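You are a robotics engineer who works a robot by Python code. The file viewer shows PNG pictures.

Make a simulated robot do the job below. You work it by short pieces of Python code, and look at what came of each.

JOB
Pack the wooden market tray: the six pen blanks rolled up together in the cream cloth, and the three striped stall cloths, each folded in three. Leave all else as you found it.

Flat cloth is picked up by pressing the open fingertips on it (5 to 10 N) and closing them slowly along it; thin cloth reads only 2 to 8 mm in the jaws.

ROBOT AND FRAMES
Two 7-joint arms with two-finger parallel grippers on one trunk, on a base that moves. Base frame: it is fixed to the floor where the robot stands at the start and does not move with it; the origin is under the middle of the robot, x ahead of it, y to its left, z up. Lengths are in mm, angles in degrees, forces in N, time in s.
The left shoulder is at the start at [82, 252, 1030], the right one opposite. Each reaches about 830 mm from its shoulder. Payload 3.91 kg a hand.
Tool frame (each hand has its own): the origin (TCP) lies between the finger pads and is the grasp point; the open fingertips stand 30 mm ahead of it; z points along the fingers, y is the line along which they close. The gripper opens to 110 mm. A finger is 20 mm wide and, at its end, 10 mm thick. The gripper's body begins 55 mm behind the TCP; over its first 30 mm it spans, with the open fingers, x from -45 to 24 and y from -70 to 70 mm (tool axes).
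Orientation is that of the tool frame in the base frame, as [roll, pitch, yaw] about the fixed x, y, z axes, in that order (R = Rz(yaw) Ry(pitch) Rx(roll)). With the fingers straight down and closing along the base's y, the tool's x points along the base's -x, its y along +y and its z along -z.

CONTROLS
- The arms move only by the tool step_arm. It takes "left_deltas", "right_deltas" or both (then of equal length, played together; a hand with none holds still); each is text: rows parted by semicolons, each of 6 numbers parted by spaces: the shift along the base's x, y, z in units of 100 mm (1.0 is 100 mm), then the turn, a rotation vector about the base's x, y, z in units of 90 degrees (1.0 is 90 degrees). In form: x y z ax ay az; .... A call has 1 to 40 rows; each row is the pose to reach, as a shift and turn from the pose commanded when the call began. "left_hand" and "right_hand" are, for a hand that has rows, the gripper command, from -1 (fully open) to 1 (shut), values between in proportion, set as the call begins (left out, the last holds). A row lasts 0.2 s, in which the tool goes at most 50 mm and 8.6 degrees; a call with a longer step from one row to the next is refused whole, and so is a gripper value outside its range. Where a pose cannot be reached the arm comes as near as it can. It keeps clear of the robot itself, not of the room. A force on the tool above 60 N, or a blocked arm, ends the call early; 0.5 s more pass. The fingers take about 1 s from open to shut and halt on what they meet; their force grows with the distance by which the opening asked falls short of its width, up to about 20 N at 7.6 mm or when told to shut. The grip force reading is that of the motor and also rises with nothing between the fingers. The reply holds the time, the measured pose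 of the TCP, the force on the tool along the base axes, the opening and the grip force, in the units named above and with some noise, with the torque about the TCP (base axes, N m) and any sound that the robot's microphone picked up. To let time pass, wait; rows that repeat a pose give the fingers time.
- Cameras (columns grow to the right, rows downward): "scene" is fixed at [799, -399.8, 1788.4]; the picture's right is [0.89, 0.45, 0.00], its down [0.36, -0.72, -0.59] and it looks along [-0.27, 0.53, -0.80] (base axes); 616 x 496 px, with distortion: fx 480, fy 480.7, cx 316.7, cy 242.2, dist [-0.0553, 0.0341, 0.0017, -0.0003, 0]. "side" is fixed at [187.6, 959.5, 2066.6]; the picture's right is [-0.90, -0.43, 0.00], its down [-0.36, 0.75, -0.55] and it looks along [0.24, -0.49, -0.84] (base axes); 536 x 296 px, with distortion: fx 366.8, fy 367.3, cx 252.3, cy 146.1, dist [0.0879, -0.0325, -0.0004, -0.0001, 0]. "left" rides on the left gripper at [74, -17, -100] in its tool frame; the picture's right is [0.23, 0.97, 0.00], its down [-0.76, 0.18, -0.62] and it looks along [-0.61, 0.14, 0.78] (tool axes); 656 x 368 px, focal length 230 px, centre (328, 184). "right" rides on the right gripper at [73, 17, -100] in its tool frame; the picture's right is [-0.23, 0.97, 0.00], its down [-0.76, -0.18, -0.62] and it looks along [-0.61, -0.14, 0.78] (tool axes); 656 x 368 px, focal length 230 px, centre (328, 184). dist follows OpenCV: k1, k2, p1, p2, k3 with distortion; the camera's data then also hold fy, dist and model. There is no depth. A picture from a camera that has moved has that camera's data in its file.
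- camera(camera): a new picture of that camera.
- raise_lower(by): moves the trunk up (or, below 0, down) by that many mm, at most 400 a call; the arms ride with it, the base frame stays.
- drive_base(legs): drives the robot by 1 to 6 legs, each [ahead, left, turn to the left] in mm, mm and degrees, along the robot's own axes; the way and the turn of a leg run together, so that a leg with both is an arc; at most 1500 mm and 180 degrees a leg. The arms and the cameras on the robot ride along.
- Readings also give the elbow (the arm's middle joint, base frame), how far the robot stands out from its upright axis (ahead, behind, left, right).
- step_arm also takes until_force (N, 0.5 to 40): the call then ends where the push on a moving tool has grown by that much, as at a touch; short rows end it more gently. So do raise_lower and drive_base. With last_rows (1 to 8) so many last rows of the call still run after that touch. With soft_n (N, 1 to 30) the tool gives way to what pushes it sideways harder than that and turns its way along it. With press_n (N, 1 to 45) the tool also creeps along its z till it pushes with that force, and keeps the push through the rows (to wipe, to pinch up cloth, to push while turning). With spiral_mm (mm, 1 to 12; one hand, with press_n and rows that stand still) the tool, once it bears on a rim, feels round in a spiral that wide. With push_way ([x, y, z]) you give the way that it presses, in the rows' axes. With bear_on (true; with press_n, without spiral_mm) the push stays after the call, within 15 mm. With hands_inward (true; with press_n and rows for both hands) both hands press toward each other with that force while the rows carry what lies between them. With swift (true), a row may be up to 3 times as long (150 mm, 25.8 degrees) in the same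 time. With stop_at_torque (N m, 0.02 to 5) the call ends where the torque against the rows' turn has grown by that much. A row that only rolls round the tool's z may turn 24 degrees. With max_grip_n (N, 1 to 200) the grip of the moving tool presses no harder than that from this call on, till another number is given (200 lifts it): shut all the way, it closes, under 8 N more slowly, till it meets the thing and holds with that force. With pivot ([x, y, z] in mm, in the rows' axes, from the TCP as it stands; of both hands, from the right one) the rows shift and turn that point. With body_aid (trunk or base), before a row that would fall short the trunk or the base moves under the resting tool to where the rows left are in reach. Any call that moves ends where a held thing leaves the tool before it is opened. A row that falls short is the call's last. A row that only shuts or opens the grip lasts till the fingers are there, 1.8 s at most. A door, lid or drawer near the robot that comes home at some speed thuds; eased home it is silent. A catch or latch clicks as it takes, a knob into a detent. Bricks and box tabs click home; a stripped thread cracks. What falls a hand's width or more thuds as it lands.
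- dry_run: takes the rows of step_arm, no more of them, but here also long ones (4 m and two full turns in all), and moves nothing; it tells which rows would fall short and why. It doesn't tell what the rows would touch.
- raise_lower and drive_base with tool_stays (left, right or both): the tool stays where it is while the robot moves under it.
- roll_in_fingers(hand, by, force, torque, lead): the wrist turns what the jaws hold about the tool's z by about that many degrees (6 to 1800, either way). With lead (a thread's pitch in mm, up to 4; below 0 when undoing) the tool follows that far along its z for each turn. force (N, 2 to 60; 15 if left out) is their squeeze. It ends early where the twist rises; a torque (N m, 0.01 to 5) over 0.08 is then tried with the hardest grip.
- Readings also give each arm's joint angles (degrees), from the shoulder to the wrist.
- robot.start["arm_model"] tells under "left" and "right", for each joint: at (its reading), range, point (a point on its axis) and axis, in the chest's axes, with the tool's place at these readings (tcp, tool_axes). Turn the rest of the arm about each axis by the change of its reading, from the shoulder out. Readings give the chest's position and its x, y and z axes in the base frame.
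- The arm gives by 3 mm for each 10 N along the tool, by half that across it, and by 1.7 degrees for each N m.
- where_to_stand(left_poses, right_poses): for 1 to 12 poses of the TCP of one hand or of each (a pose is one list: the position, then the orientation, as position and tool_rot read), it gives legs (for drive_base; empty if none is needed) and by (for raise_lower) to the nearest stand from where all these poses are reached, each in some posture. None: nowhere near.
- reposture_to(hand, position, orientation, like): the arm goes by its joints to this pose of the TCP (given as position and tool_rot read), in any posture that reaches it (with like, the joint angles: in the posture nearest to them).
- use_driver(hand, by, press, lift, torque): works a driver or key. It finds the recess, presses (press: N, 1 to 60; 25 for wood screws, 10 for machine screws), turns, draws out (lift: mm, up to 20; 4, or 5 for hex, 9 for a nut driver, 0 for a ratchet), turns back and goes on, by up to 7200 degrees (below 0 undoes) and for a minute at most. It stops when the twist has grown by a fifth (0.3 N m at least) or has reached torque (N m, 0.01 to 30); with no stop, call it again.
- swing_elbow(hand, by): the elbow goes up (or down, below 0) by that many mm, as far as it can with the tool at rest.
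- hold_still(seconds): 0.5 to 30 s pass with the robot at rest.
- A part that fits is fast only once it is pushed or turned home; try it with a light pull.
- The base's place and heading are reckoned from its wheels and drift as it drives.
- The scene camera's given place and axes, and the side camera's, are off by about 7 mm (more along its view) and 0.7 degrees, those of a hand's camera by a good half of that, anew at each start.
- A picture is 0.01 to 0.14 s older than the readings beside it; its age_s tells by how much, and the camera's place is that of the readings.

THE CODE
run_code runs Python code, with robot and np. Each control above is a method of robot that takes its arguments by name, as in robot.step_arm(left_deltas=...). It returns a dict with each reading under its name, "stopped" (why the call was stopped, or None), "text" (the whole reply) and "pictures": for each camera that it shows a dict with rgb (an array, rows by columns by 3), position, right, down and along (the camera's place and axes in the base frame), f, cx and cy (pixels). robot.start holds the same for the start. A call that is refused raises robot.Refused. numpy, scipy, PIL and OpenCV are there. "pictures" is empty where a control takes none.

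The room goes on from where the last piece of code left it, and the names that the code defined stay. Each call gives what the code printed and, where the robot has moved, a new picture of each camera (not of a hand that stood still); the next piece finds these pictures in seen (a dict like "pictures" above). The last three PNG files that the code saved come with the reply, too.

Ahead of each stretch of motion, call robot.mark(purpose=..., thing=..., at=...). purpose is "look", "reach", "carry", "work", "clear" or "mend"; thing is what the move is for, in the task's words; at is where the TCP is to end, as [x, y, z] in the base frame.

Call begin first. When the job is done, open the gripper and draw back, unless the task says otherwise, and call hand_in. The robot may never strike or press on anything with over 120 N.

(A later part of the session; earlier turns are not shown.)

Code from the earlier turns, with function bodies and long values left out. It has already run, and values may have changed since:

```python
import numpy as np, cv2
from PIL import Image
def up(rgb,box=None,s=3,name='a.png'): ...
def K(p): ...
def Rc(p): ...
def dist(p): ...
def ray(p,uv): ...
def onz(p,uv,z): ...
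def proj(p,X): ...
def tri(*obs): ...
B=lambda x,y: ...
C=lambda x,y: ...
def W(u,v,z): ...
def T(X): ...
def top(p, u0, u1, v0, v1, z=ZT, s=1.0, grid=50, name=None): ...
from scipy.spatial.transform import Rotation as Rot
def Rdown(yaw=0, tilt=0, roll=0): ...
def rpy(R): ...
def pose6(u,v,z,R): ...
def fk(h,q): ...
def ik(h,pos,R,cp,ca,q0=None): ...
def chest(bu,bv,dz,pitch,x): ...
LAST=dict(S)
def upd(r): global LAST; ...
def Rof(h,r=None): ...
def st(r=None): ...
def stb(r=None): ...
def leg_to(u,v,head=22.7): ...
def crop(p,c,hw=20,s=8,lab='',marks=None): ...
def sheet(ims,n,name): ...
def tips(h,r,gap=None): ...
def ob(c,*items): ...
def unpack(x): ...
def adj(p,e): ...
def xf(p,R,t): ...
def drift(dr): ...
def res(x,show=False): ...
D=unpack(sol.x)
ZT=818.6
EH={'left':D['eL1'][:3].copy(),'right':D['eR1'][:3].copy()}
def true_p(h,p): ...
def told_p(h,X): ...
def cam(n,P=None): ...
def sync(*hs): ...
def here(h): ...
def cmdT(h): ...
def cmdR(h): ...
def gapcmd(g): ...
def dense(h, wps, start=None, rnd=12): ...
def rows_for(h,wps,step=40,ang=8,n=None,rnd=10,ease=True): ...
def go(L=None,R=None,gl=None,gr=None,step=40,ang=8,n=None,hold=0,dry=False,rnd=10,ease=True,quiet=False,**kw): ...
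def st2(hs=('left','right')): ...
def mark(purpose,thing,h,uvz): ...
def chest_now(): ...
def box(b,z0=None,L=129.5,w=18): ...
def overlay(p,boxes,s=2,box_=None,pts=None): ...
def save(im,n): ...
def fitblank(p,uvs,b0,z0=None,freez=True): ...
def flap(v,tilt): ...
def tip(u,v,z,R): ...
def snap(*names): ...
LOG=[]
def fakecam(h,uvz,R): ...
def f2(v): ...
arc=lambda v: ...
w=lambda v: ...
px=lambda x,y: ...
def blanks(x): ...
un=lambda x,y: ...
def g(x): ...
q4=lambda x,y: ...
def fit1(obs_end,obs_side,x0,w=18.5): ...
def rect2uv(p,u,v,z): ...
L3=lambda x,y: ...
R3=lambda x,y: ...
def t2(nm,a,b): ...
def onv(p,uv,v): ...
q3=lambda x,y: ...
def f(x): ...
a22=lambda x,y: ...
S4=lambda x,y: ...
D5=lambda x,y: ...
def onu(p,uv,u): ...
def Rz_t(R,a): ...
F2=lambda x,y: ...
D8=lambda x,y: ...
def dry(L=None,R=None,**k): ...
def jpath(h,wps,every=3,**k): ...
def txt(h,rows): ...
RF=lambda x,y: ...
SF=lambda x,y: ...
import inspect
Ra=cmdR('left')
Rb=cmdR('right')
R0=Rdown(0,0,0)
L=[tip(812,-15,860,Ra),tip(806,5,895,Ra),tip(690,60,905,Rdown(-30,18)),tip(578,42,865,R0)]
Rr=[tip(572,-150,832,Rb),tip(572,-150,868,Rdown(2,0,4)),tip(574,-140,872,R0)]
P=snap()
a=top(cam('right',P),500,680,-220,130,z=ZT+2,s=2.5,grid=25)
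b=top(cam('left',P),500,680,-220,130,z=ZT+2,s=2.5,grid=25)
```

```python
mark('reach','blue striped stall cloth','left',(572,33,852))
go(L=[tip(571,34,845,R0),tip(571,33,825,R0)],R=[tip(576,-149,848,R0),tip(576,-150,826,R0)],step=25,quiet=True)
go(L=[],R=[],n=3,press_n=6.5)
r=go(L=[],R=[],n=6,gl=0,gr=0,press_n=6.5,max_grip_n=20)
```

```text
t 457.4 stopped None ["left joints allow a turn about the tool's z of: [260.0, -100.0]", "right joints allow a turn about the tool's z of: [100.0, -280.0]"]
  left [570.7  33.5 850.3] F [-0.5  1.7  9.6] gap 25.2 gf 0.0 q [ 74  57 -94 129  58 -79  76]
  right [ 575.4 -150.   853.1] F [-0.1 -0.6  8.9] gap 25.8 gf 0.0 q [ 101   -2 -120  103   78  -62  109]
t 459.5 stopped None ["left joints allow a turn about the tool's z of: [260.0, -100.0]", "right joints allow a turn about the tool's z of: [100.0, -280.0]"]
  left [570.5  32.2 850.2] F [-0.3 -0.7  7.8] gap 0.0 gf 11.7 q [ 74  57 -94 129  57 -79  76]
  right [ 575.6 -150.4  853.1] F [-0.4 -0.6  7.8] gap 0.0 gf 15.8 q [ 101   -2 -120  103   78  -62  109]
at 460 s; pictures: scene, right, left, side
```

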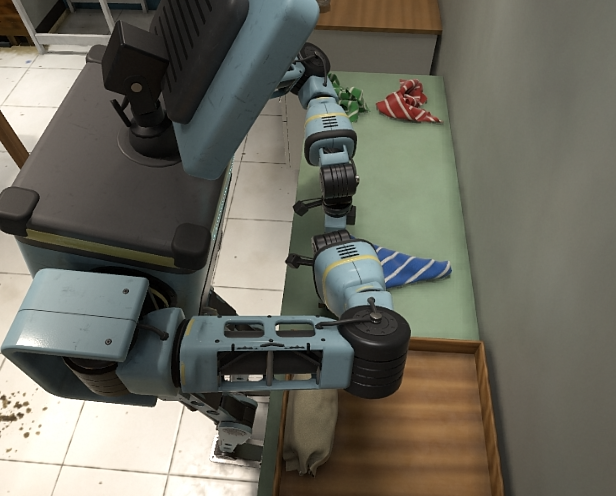

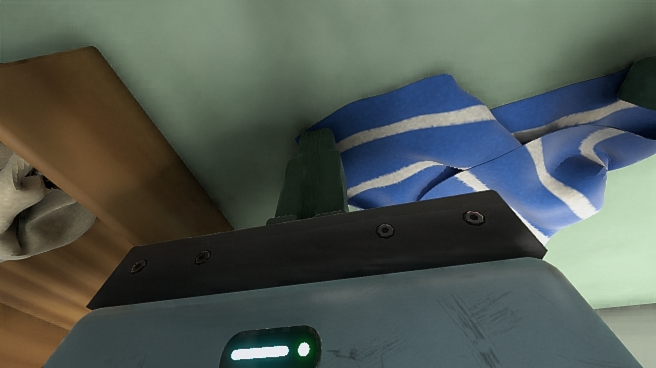

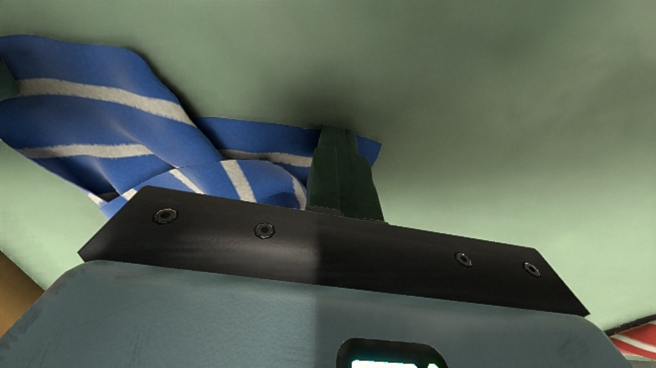

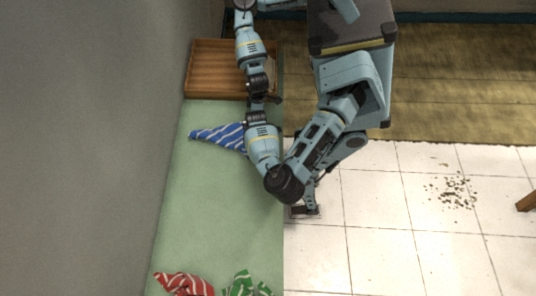

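```python
P=snap()
a=cv2.resize(P['right']['rgb'][70:220,240:440],None,fx=4,fy=4,interpolation=cv2.INTER_CUBIC)
b=cv2.resize(P['left']['rgb'][70:220,240:440],None,fx=4,fy=4,interpolation=cv2.INTER_CUBIC)
sheet([a,b],2,'a.png')
print(type(LOG),len(LOG))
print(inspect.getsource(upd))
print(LAST['text'])
```

```text
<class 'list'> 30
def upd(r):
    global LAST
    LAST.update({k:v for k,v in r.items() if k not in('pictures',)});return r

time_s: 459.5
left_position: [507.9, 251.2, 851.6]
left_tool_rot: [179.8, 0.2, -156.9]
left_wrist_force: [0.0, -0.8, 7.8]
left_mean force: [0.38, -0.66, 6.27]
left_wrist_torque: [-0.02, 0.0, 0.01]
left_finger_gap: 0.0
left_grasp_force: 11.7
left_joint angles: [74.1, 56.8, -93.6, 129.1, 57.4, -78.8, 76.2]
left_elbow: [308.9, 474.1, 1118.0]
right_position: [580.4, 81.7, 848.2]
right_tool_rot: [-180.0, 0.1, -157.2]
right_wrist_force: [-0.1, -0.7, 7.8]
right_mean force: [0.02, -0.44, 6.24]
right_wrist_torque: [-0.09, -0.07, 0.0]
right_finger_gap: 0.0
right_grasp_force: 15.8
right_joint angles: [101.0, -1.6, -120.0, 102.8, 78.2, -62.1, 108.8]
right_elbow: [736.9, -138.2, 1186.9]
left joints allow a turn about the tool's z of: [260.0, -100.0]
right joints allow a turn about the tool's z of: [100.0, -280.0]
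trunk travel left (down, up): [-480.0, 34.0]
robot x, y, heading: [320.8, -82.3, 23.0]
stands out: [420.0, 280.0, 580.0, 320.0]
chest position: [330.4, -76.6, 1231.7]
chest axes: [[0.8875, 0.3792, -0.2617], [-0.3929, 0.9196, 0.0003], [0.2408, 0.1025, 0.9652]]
at 460 s; pictures: a.png
```

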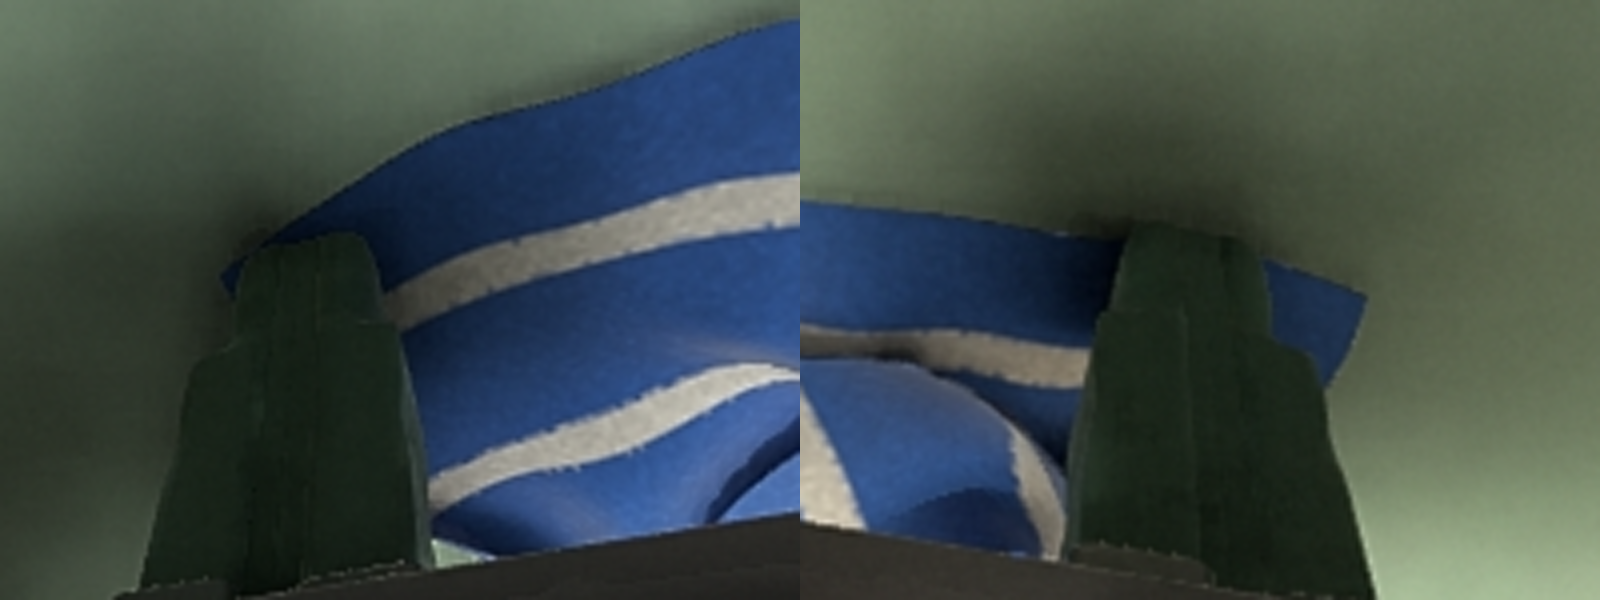

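```python
print('C now',onz(cam('left',P),(240+(1367-800)/4,70+293/4),ZT+2))
print('D now',onz(cam('right',P),(240+222/4,70+277/4),ZT+2))
a=top(cam('right',P),520,640,-200,100,z=ZT+2,s=3,grid=25)
b=top(cam('left',P),520,640,-200,100,z=ZT+2,s=3,grid=25)
sheet([a,b],1,'a.png')
print([ (type(x), list(x.keys())[:6] if isinstance(x,dict) else len(x)) for x in LOG[:3]])
print(EH, D['left'],D['right'])
```

```text
C now [496.78409149 273.4523953  820.6       ]
D now [589.6067936  68.2988094 820.6      ]
[(<class 'tuple'>, 2), (<class 'tuple'>, 2), (<class 'tuple'>, 2)]
{'left': array([-0.30530665, -2.27975318, -1.35120249]), 'right': array([2.93774621, 1.04972892, 4.88298792])} [-2.83168696  3.87318313  7.75410257 -0.06917562 -0.00984429 -0.10272391] [ 3.76138484  2.47356266  2.37433337  0.41416963 -0.45402918 -0.13142974]
at 460 s; pictures: a.png
```

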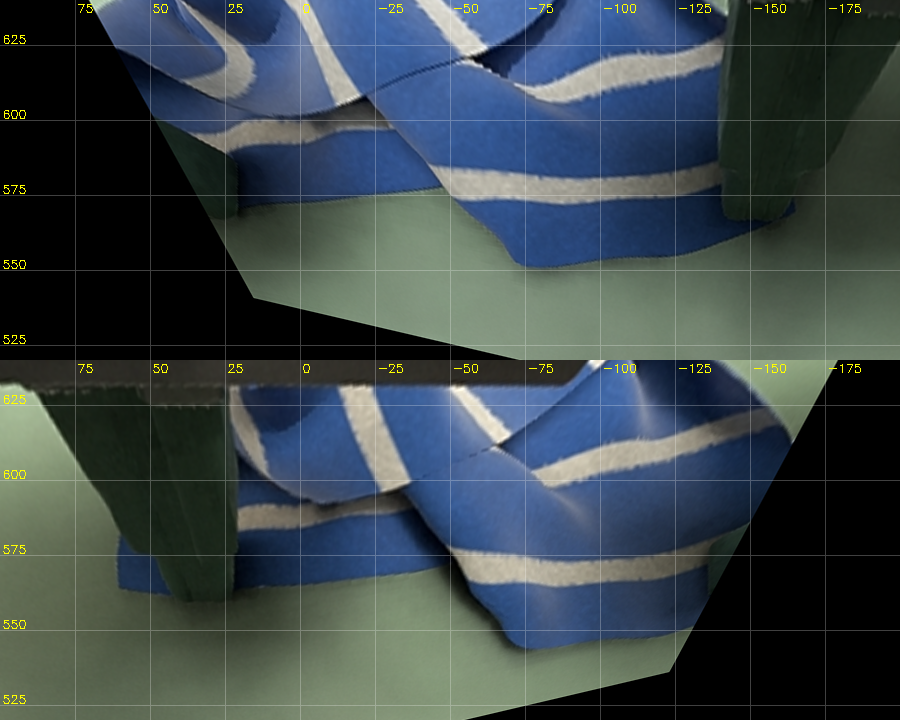

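```python
def wrench(h,r=None):
    r=r or LAST
    return np.array(r[h+'_wrist_force'],float),np.array(r[h+'_wrist_torque'],float)
def yoff(h,z0):
    F,Tq=wrench(h);F=F-z0[0];Tq=Tq-z0[1];Rm=cmdR(h);f=Rm.T@F;t=Rm.T@Tq
    return 1000*(t[0]+.03*f[1])/min(f[2],-1), 1000*(-(t[1]-.03*f[0]))/min(f[2],-1), f
def rollx(h,deg):
    Rm=cmdR(h);p=W(*cmdT(h))+Rm[:,2]*30;R2=Rm@Rot.from_euler('x',deg,degrees=True).as_matrix()
    return [(T(p-R2[:,2]*30),R2)]
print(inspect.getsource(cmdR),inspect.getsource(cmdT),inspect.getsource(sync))
Rr0=Rdown(0,0,-0.5)
mark('mend','blue striped stall cloth','left',(573,29,852))
go(L=[tip(571,33,833,R0)],R=[tip(576,-150,835,R0)],n=2,quiet=True)
go(L=[tip(573,29,834,R0)],R=[tip(573,-134,836,Rr0)],gl=44,gr=44,n=4)
Z0={h:wrench(h) for h in('left','right')};print(Z0)
```

```text
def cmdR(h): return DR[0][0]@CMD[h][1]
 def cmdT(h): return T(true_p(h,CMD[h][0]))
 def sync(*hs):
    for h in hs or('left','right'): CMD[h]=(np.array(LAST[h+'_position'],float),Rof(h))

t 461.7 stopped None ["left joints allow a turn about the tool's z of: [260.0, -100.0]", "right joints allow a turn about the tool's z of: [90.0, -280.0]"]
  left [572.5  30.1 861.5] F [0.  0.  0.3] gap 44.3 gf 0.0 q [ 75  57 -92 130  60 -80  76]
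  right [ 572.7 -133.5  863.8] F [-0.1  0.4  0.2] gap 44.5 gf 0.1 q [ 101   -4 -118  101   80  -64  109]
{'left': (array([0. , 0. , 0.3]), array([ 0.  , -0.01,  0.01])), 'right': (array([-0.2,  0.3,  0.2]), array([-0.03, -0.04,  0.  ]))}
at 462 s; pictures: scene, right, left, side
```

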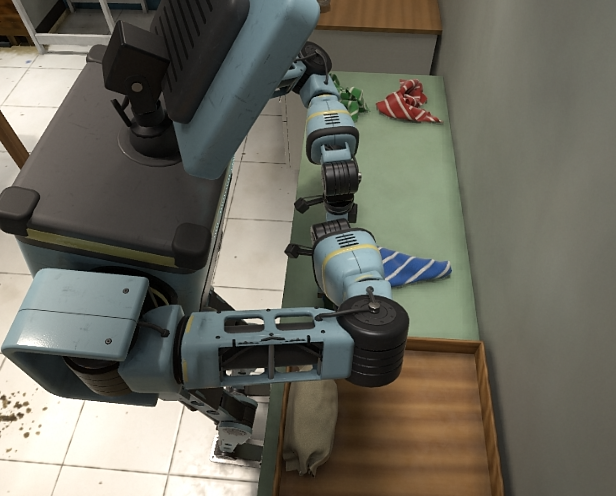

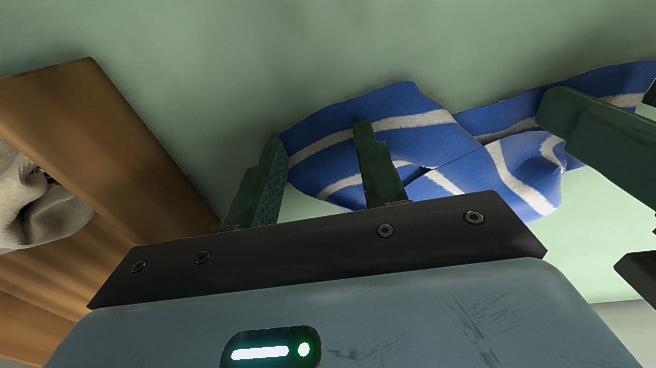

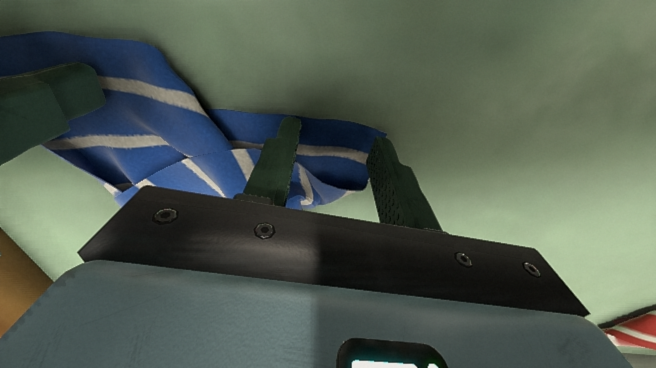

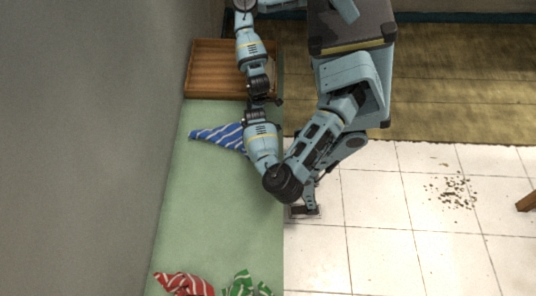

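```python
P=snap('left','right')
def foot(im,u0,u1,v0,v1,s,u,v,yaw,gap,col=(255,0,0)):
    c,sn=np.cos(np.radians(yaw)),np.sin(np.radians(yaw))
    for sg in(-1,1):
        pts=[]
        for a,b in((-10,gap/2),(10,gap/2),(10,gap/2+10),(-10,gap/2+10)):
            b*=sg;uu=u+a*c-b*sn;vv=v+a*sn+b*c
            pts.append(((v1-vv)*s,(u1-uu)*s))
        cv2.polylines(im,[np.int32(pts)],True,col,1)
    return im
B=(520,640,-200,100)
a=foot(top(cam('right',P),*B,z=ZT+2,s=4,grid=25),*B,4,572.7,-133.5,0,44)
b=foot(top(cam('left',P),*B,z=ZT+2,s=4,grid=25),*B,4,572.5,30,0,44)
sheet([a,b],1,'a.png')
```

```text
at 462 s; pictures: a.png
```

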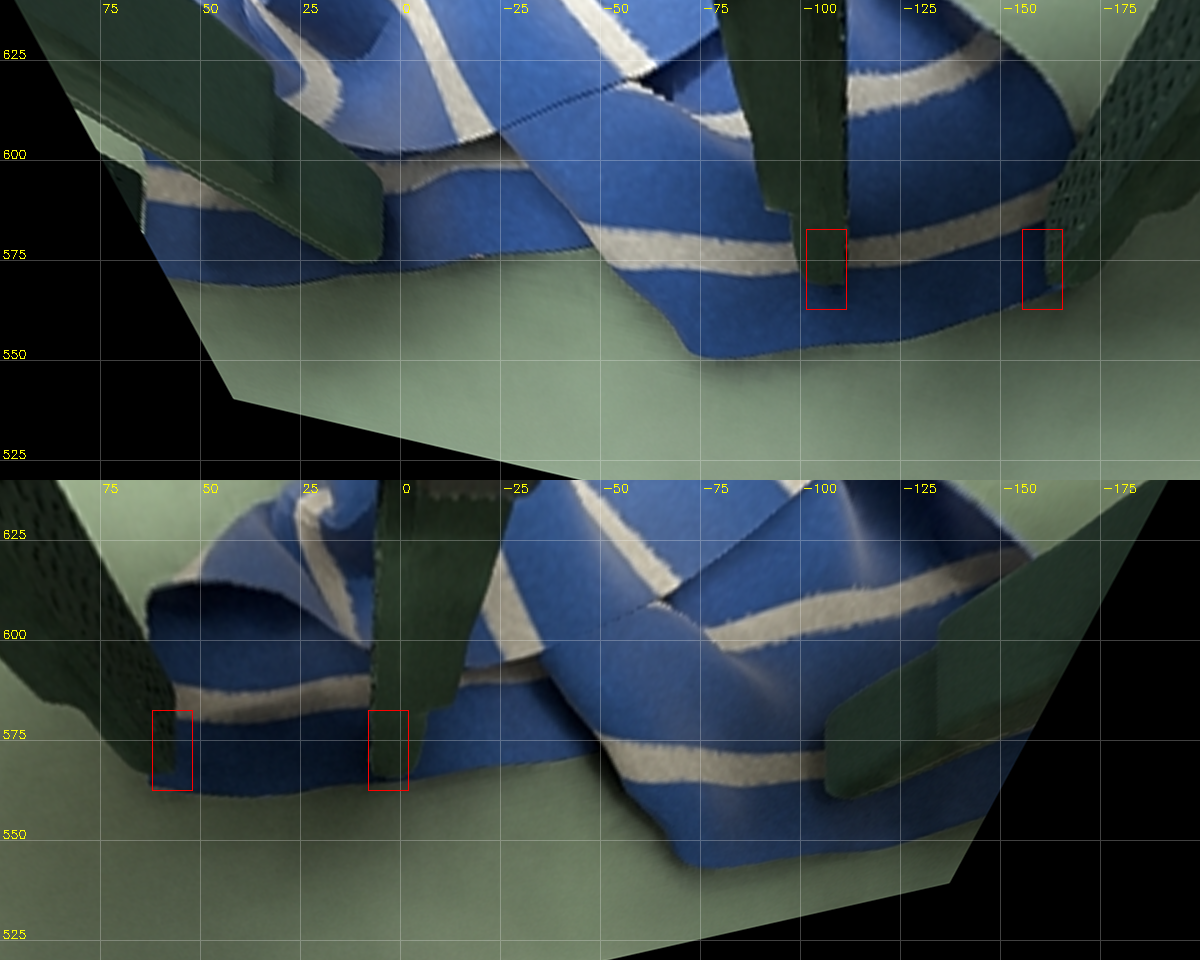

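```python
go(L=[tip(573,29,824,R0)],R=[tip(574,-133,825,Rr0)],n=1,quiet=True)
go(L=[],R=[],n=3,press_n=8)
for h in('left','right'): print(h,wrench(h),yoff(h,Z0[h]))
```

```text
t 463.0 stopped None ["left joints allow a turn about the tool's z of: [260.0, -100.0]", "right joints allow a turn about the tool's z of: [100.0, -280.0]"]
  left [572.9  29.8 850.2] F [ 0.1 -0.   8.6] gap 44.1 gf 0.1 q [ 74  56 -93 128  58 -79  75]
  right [ 573.6 -132.3  853.1] F [ 0.6 -1.4  9.7] gap 44.3 gf 0.0 q [ 100   -4 -119  100   79  -64  108]
left (array([0.1, 0. , 8.6]), array([-0.08, -0.08,  0.01])) (np.float64(-11.980961871058328), np.float64(-3.913653666035932), array([-0.06354138, -0.03796176, -8.30027237]))
right (array([ 1.1, -1.1,  9.7]), array([-0.01, -0.04,  0.01])) (np.float64(7.828381071063508), np.float64(1.3802821201021134), array([-0.6950042 , -1.85845553, -9.48488862]))
at 463 s; pictures: scene, right, left, side
```

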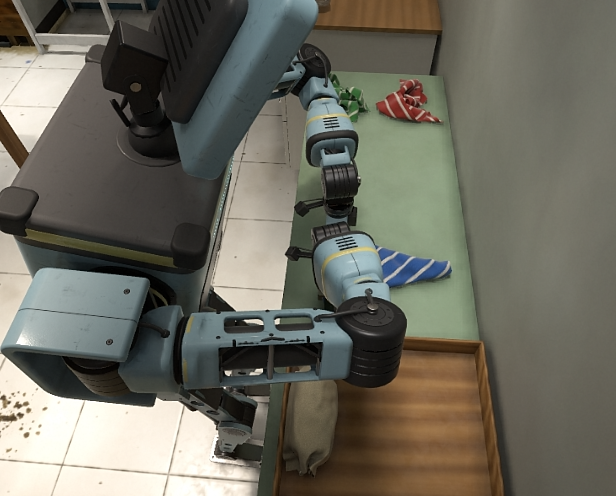

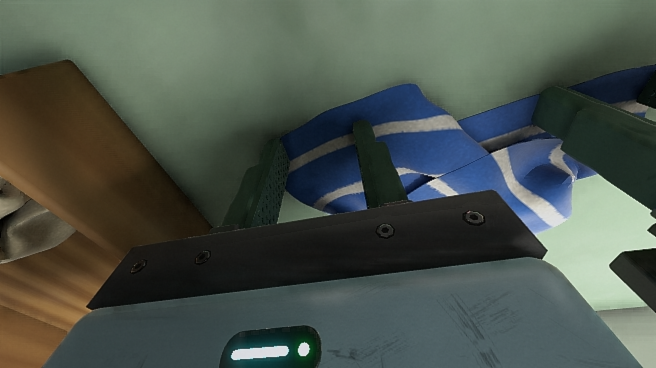

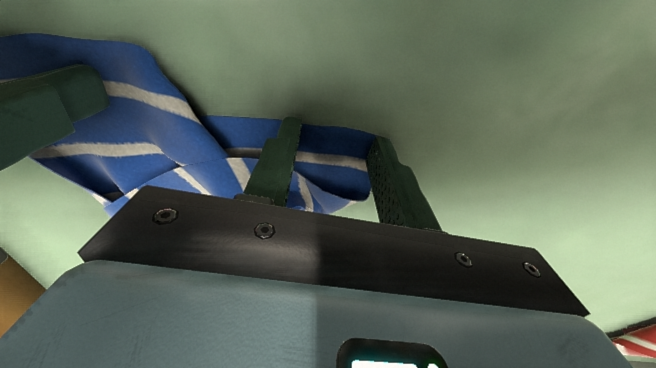

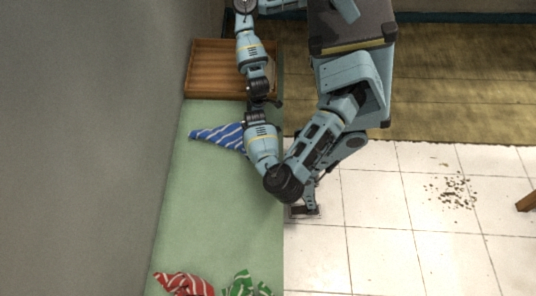

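```python
go(L=rollx('left',0.35),R=rollx('right',-0.2),n=2,press_n=8,quiet=True)
for h in('left','right'): print(h,yoff(h,Z0[h]))
r=go(L=[],R=[],n=9,gl=0,gr=0,press_n=8,max_grip_n=20)
```

```text
left (np.float64(-2.5401978221917165), np.float64(-1.9937761390950235), array([ 0.45160437,  1.04380889, -8.69922505]))
right (np.float64(10.525767594663398), np.float64(4.67137665058435), array([-0.65368639, -1.40269688, -6.48576407]))
t 470.4 stopped None ["left joints allow a turn about the tool's z of: [260.0, -100.0]", "right joints allow a turn about the tool's z of: [100.0, -280.0]"]
  left [572.7  29.9 850.2] F [ 0.2 -0.4  8. ] gap 6.5 gf 2.5 q [ 74  57 -93 129  58 -79  75]
  right [ 573.9 -132.5  853.1] F [ 0.3 -0.6  8.2] gap 2.3 gf 6.7 q [ 100   -4 -119  100   79  -64  108]
at 470 s; pictures: scene, right, left, side
```

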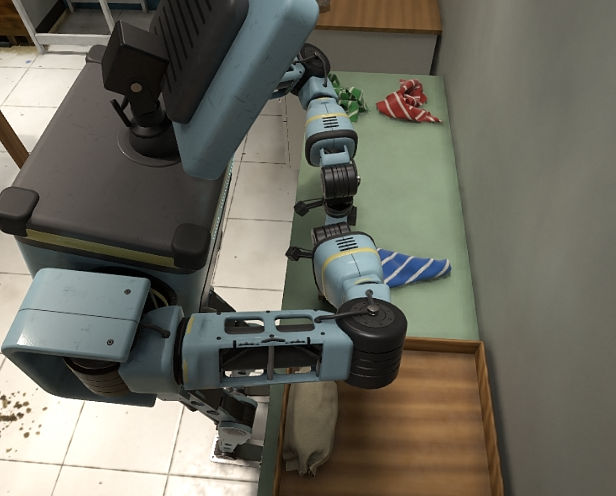

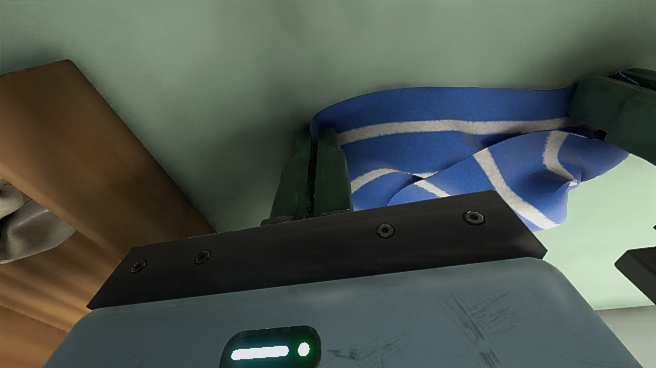

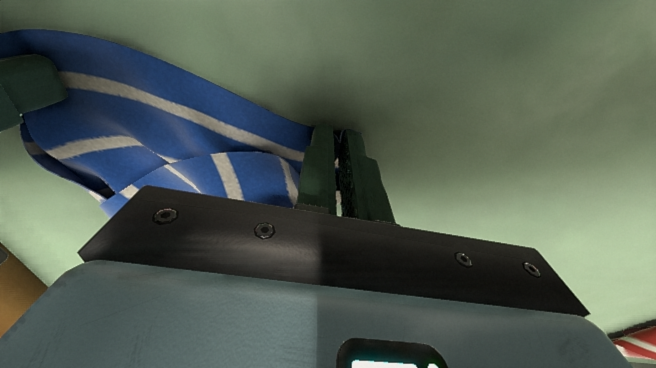

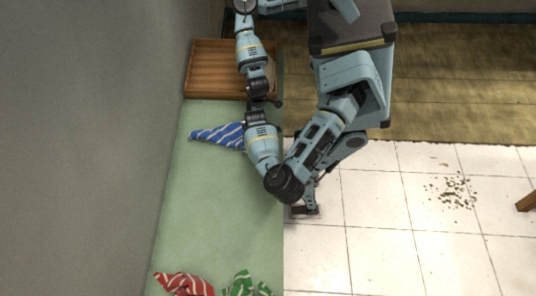

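```python
print(LAST['text'][:300])
r=go(L=[],R=[],n=2,gl=0,gr=0,max_grip_n=20)
P=snap('left','right')
a=cv2.resize(P['right']['rgb'][70:220,240:440],None,fx=4,fy=4,interpolation=cv2.INTER_CUBIC)
b=cv2.resize(P['left']['rgb'][70:220,240:440],None,fx=4,fy=4,interpolation=cv2.INTER_CUBIC)
sheet([np.clip(a*1.6,0,255).astype(np.uint8),np.clip(b*1.8,0,255).astype(np.uint8)],2,'a.png')
```

```text
time_s: 470.4
left_position: [510.8, 250.0, 851.6]
left_tool_rot: [-179.8, 0.1, -157.3]
left_wrist_force: [0.3, -0.3, 8.0]
left_mean force: [0.21, -0.29, 7.95]
left_wrist_torque: [0.04, 0.02, 0.01]
left_finger_gap: 6.5
left_grasp_force: 2.5
left_joint angles: [73.6, 56.6, -92.8, 128.7, 57.8, -78.7, 
t 470.9 stopped None ["left joints allow a turn about the tool's z of: [260.0, -100.0]", "right joints allow a turn about the tool's z of: [100.0, -280.0]"]
  left [572.7  29.9 850.2] F [ 0.1 -0.4  8. ] gap 6.5 gf 2.9 q [ 74  57 -93 129  58 -79  75]
  right [ 573.9 -132.5  853.1] F [ 0.3 -0.7  8.1] gap 2.3 gf 8.0 q [ 100   -4 -119  100   79  -64  108]
at 471 s; pictures: scene, side, a.png
```

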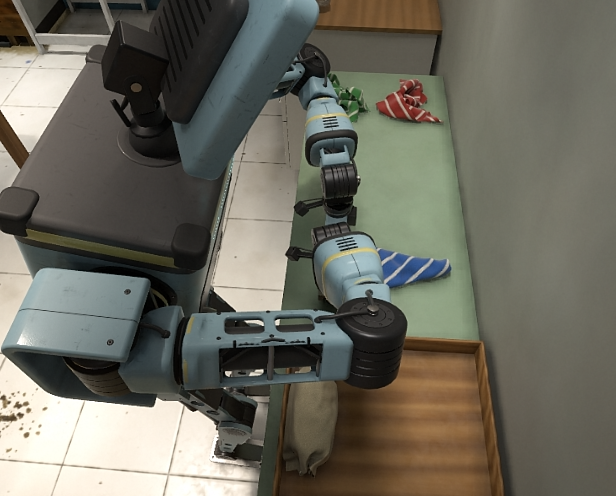

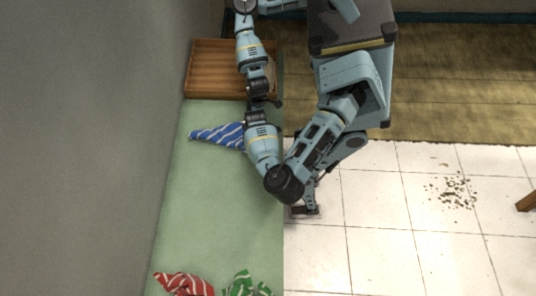

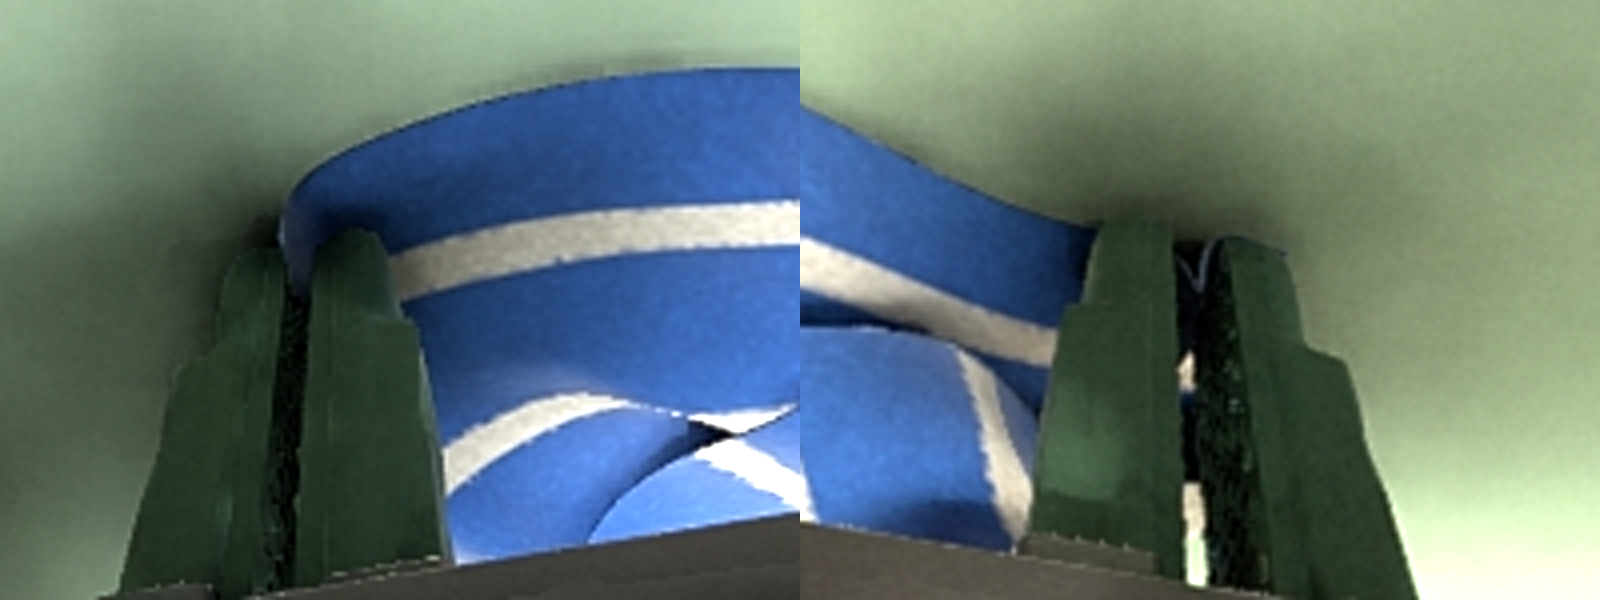

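```python
mark('carry','blue striped stall cloth','left',(573,29,854))
l=cmdT('left');rr=cmdT('right')
r=go(L=[((l[0],l[1],l[2]+2),cmdR('left'))],R=[((rr[0],rr[1],rr[2]+2),cmdR('right'))],n=4,gl=0,gr=0,max_grip_n=200)
```

```text
t 471.8 stopped None ["left joints allow a turn about the tool's z of: [260.0, -100.0]", "right joints allow a turn about the tool's z of: [100.0, -280.0]"]
  left [572.8  30.  850.3] F [0.  0.3 4.2] gap 2.1 gf 19.5 q [ 74  56 -93 129  58 -79  75]
  right [ 573.9 -132.5  853.2] F [ 0.1 -0.   2.5] gap 2.3 gf 7.2 q [ 100   -4 -119  100   79  -64  108]
at 472 s; pictures: scene, left, side
```

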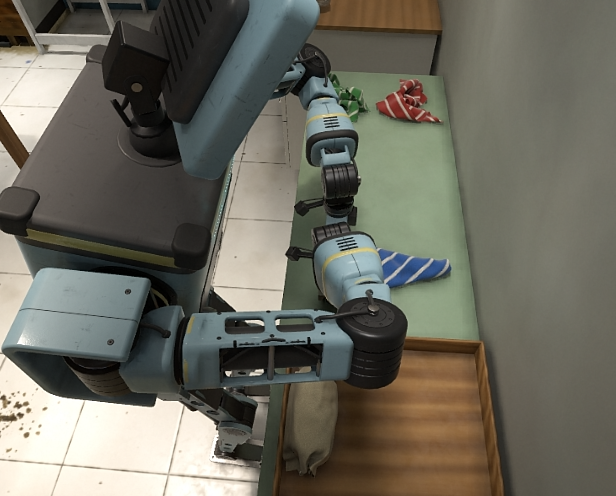

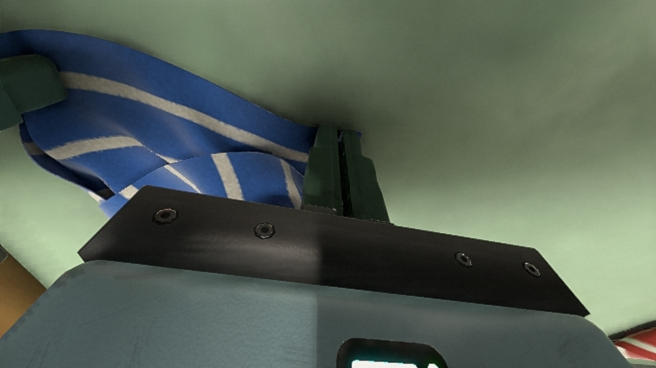

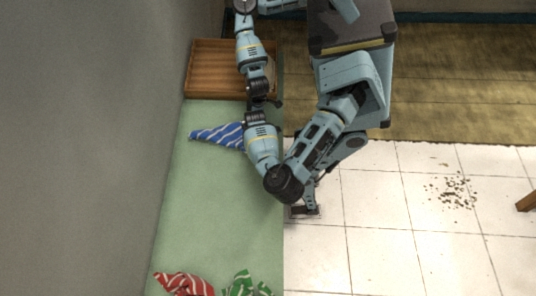

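```python
def pair(u,vc,z,tilt,sp=168,roll=0,yaw=0):
    c,s=np.cos(np.radians(yaw)),np.sin(np.radians(yaw))
    return (tip(u-s*sp/2,vc+c*sp/2,z,Rdown(yaw,tilt,-roll)),tip(u+s*sp/2,vc-c*sp/2,z,Rdown(yaw,tilt,roll)))
def pp(lst): 
    w=[pair(*a) for a in lst];return dict(L=[x[0] for x in w],R=[x[1] for x in w])
lift=[(580,-51,860,0,165),(640,-55,1000,10,168),(700,-80,1245,35,170)]
print(dry(**pp(lift)))
full=lift+[(760,-250,1265,50,170),(850,-408,1250,60,170),(860,-408,1185,60,170),(740,-408,1065,40,170),(860,-408,945,45,170),(740,-408,850,10,170)]
print(dry(**pp(full),step=70,ang=14))
```

```text
every row is in reach
every row is in reach
at 472 s; pictures: scene, side
```

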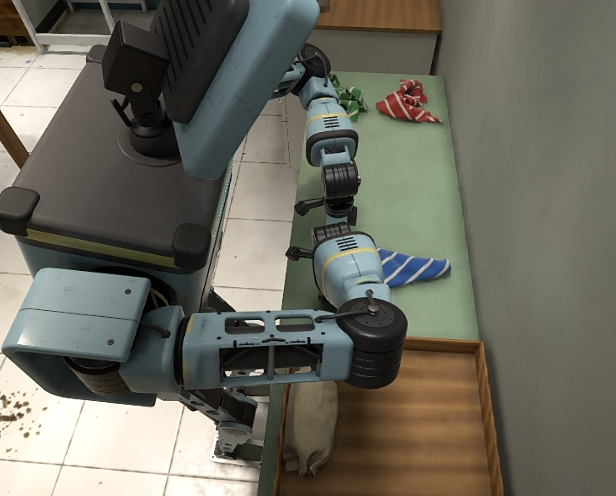

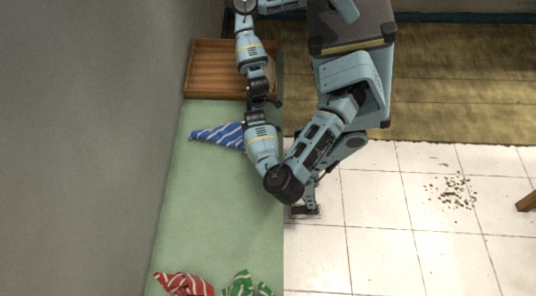

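```python
mark('carry','blue striped stall cloth','left',(685,5,1270))
r=go(**pp(lift),step=35)
P=snap()
up(P['scene']['rgb'],(250,60,560,380),3,'a.png')
up(P['side']['rgb'],(150,20,350,220),4,'b.png')
```

```text
t 475.1 stopped None ["left joints allow a turn about the tool's z of: [240.0, -100.0]", "right joints allow a turn about the tool's z of: [70.0, -260.0]"]
  left [ 682.7    5.5 1266.7] F [-0.3 -0.1  0.2] gap 2.1 gf 19.3 q [ 122   49  -68  126   86 -103   74]
  right [ 683.3 -164.9 1267.1] F [-0.1  0.4 -0.1] gap 2.3 gf 6.9 q [143   9 -93 105  93 -87  96]
at 477 s; pictures: scene, right, left, side, a.png, b.png
```

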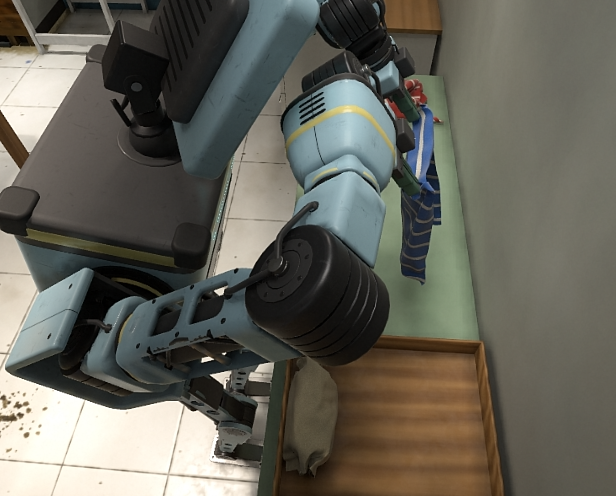

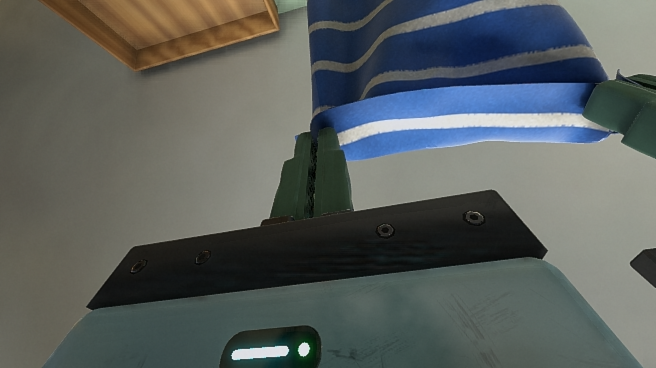

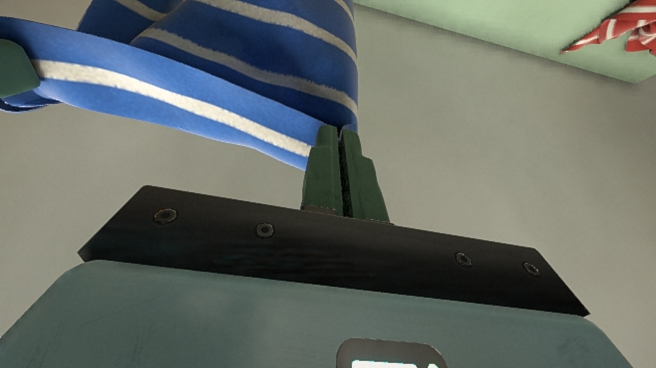

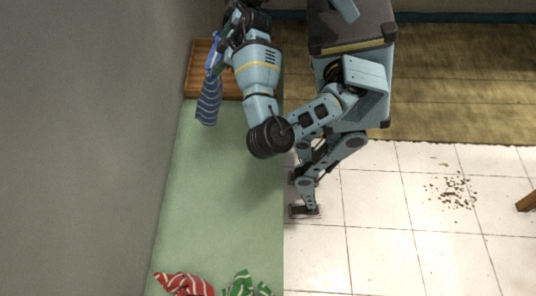

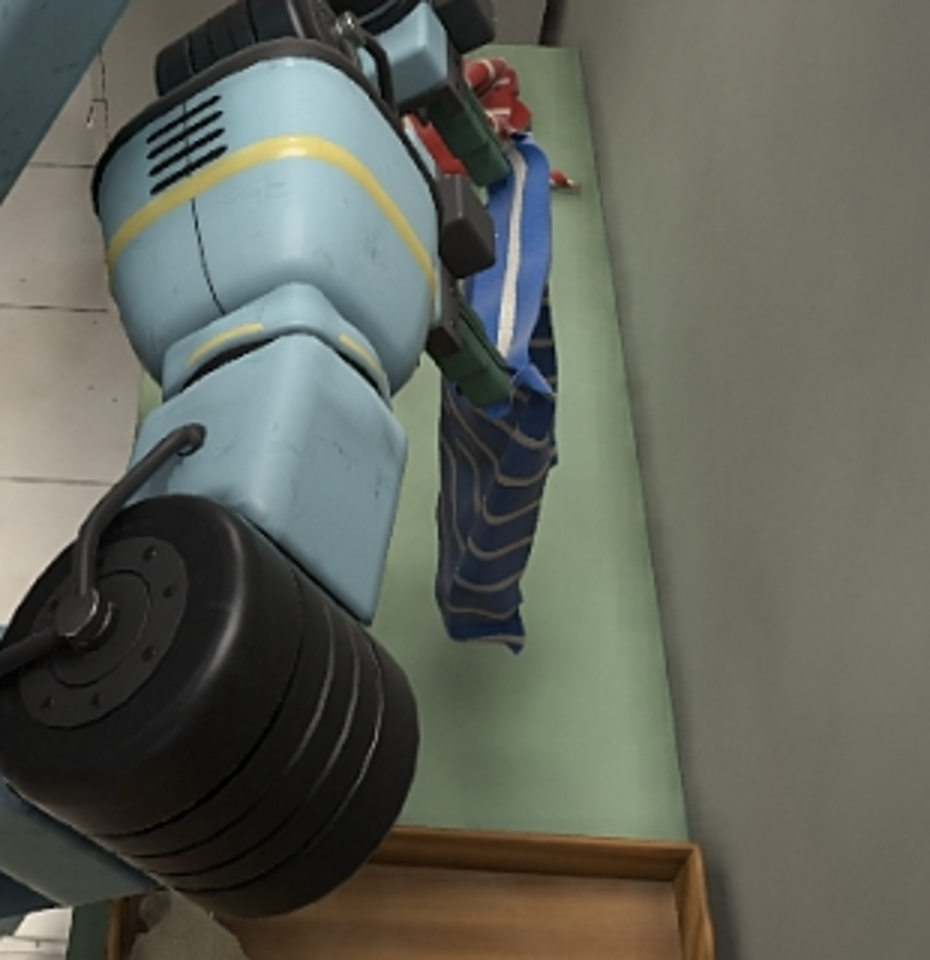

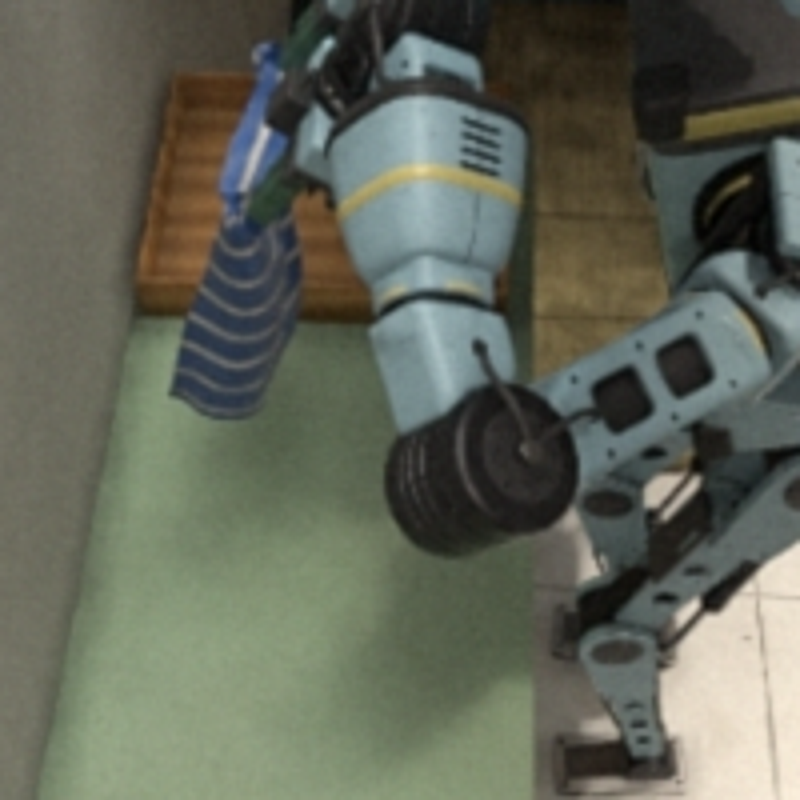

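```python
def pair(u,vc,z,tilt,sp=170,roll=0,toe=0,du=0):
    return (tip(u+du,vc+sp/2,z,Rdown(toe,0,0) if False else Rdown(0,tilt,-roll)@Rot.from_euler('z',-toe,degrees=True).as_matrix()),
            tip(u-du,vc-sp/2,z,Rdown(0,tilt,roll)@Rot.from_euler('z',toe,degrees=True).as_matrix()))
w=pair(700,0,1200,0,170,0,20);print(T(-w[0][1][:,0]),T(-w[1][1][:,0]))
import io,contextlib
for tl,ro,toe in((10,0,0),(10,10,20),(0,10,20),(10,15,35)):
    seq=[(740,-200,1260,20,172,ro,toe),(820,-408,1255,tl+3,172,ro,toe),(835,-408,1190,tl,172,ro,toe),(730,-408,1065,0,172,ro,toe),(850,-408,945,15,172,ro,toe),(735,-408,850,0,172,ro/2,toe/2)]
    print(tl,ro,toe,dry(**pp(seq),step=60,ang=12))
```

```text
[ 0.93969262  0.34202014 -0.        ] [ 0.93969262 -0.34202014 -0.        ]
10 0 0 left hand would fall short: row 6, 7, 8, 9 (row 6: the arm would meet the robot's body; short by 15.0 mm and 0.0 degrees; another posture of the arm reaches the last pose; with body_aid the robot looks for a place from which the rows are in reach)
10 10 20 left hand would fall short: row 7 (row 7: the arm would meet the robot's body; short by 6.0 mm and 0.0 degrees; another posture of the arm reaches the last pose; with body_aid the robot looks for a place from which the rows are in reach)
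0 10 20 left hand would fall short: row 7, 8, 9 (row 7: the arm would meet the robot's body; short by 29.0 mm and 2.0 degrees; another posture of the arm reaches the last pose; with body_aid the robot looks for a place from which the rows are in reach)
10 15 35 every row is in reach
at 479 s; pictures: scene, side
```

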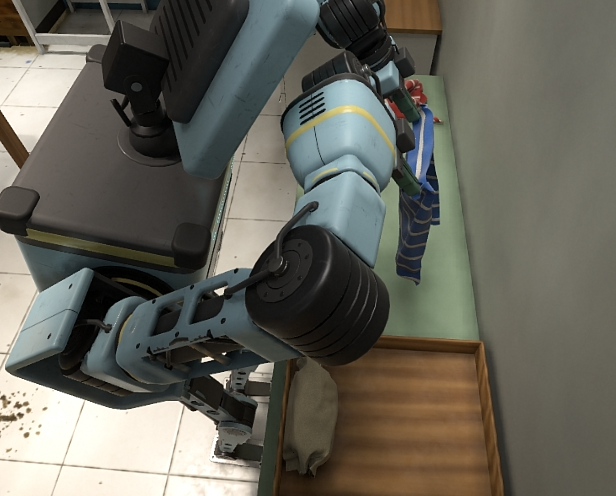

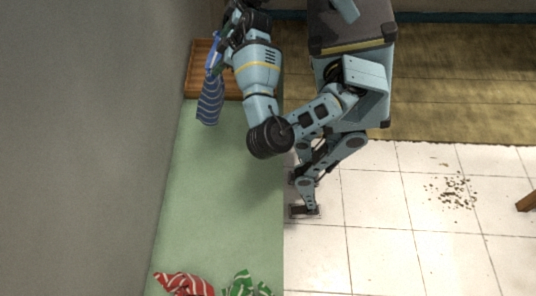

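```python
P=snap()
up(P['scene']['rgb'],(380,90,470,300),5,'a.png')
up(P['side']['rgb'],(180,20,250,140),8,'b.png')
for px in((402,274),(423,284),(440,224)):
    print('scene',px,[T(onz(cam('scene',P),px,z)).round(0) for z in(890,920)])
for px in((195,119),(205,125),(215,124)):
    print('side',px,[T(onz(cam('side',P),px,z)).round(0) for z in(890,920)])
```

```text
scene (402, 274) [array([726., -99., 890.]), array([ 722., -118.,  920.])]
scene (423, 284) [array([ 772., -122.,  890.]), array([ 765., -140.,  920.])]
scene (440, 224) [array([822.,  50., 890.]), array([814.,  26., 920.])]
side (195, 119) [array([821., -81., 890.]), array([813., -59., 920.])]
side (205, 125) [array([777., -54., 890.]), array([771., -32., 920.])]
side (215, 124) [array([738., -61., 890.]), array([733., -38., 920.])]
at 479 s; pictures: a.png, b.png
```

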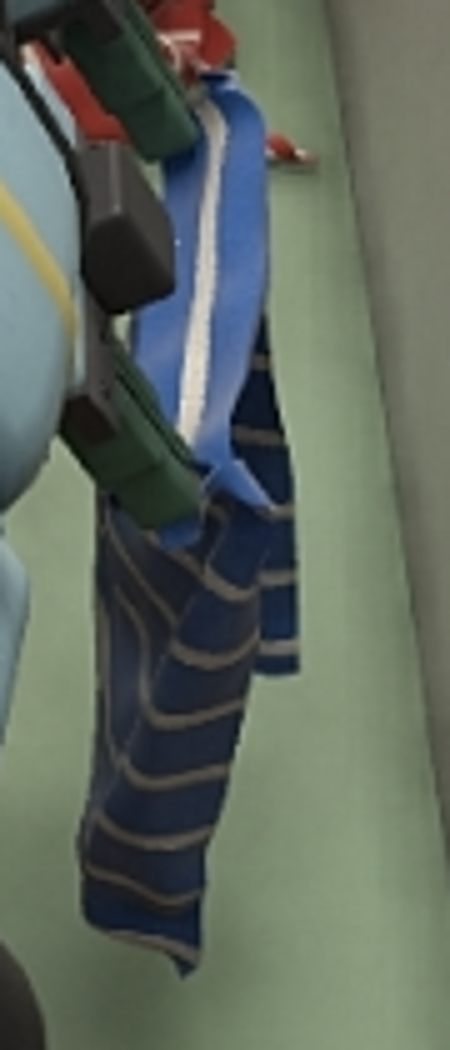

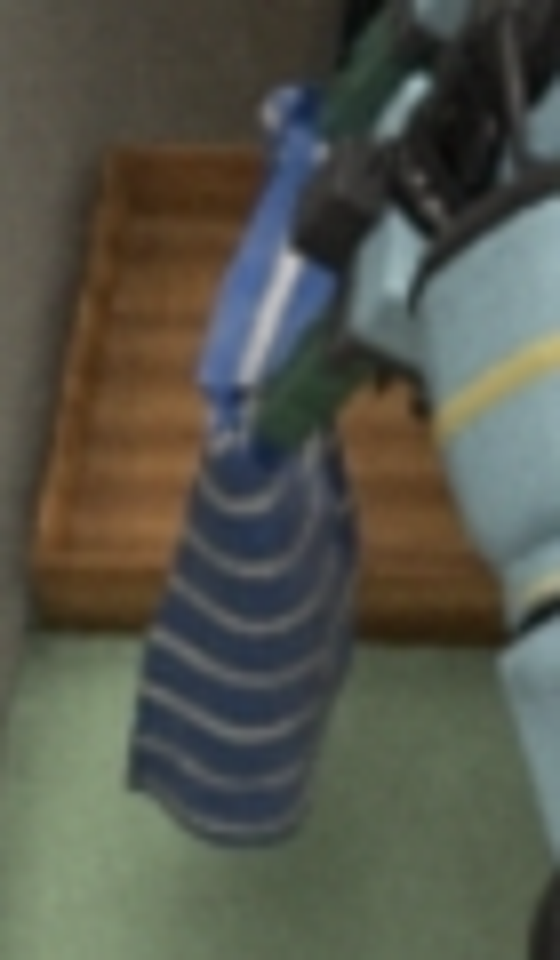

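```python
seq=[(760,-40,1225,10,171,8,15),(795,-10,1200,0,172,12,28)]
d=dry(**pp(seq));print(d)
if d.startswith('every'):
    mark('work','blue striped stall cloth','left',(795,76,1230))
    r=go(**pp(seq),step=30,ang=7,hold=2)
    P=snap()
    up(P['scene']['rgb'],(330,60,500,330),4,'a.png')
    up(P['side']['rgb'],(150,20,290,190),6,'b.png')
```

```text
every row is in reach
t 481.4 stopped None ["left joints allow a turn about the tool's z of: [240.0, -110.0]", "right joints allow a turn about the tool's z of: [90.0, -260.0]"]
  left [ 794.4   82.3 1226.6] F [ 0.1 -2.2  0.2] gap 2.1 gf 19.3 q [ 116   44  -74   78  104 -107   67]
  right [ 794.4 -102.4 1225.9] F [0.2 1.8 0.1] gap 2.3 gf 7.1 q [124  -7 -88  50 112 -91  87]
at 483 s; pictures: scene, right, left, side, a.png, b.png
```

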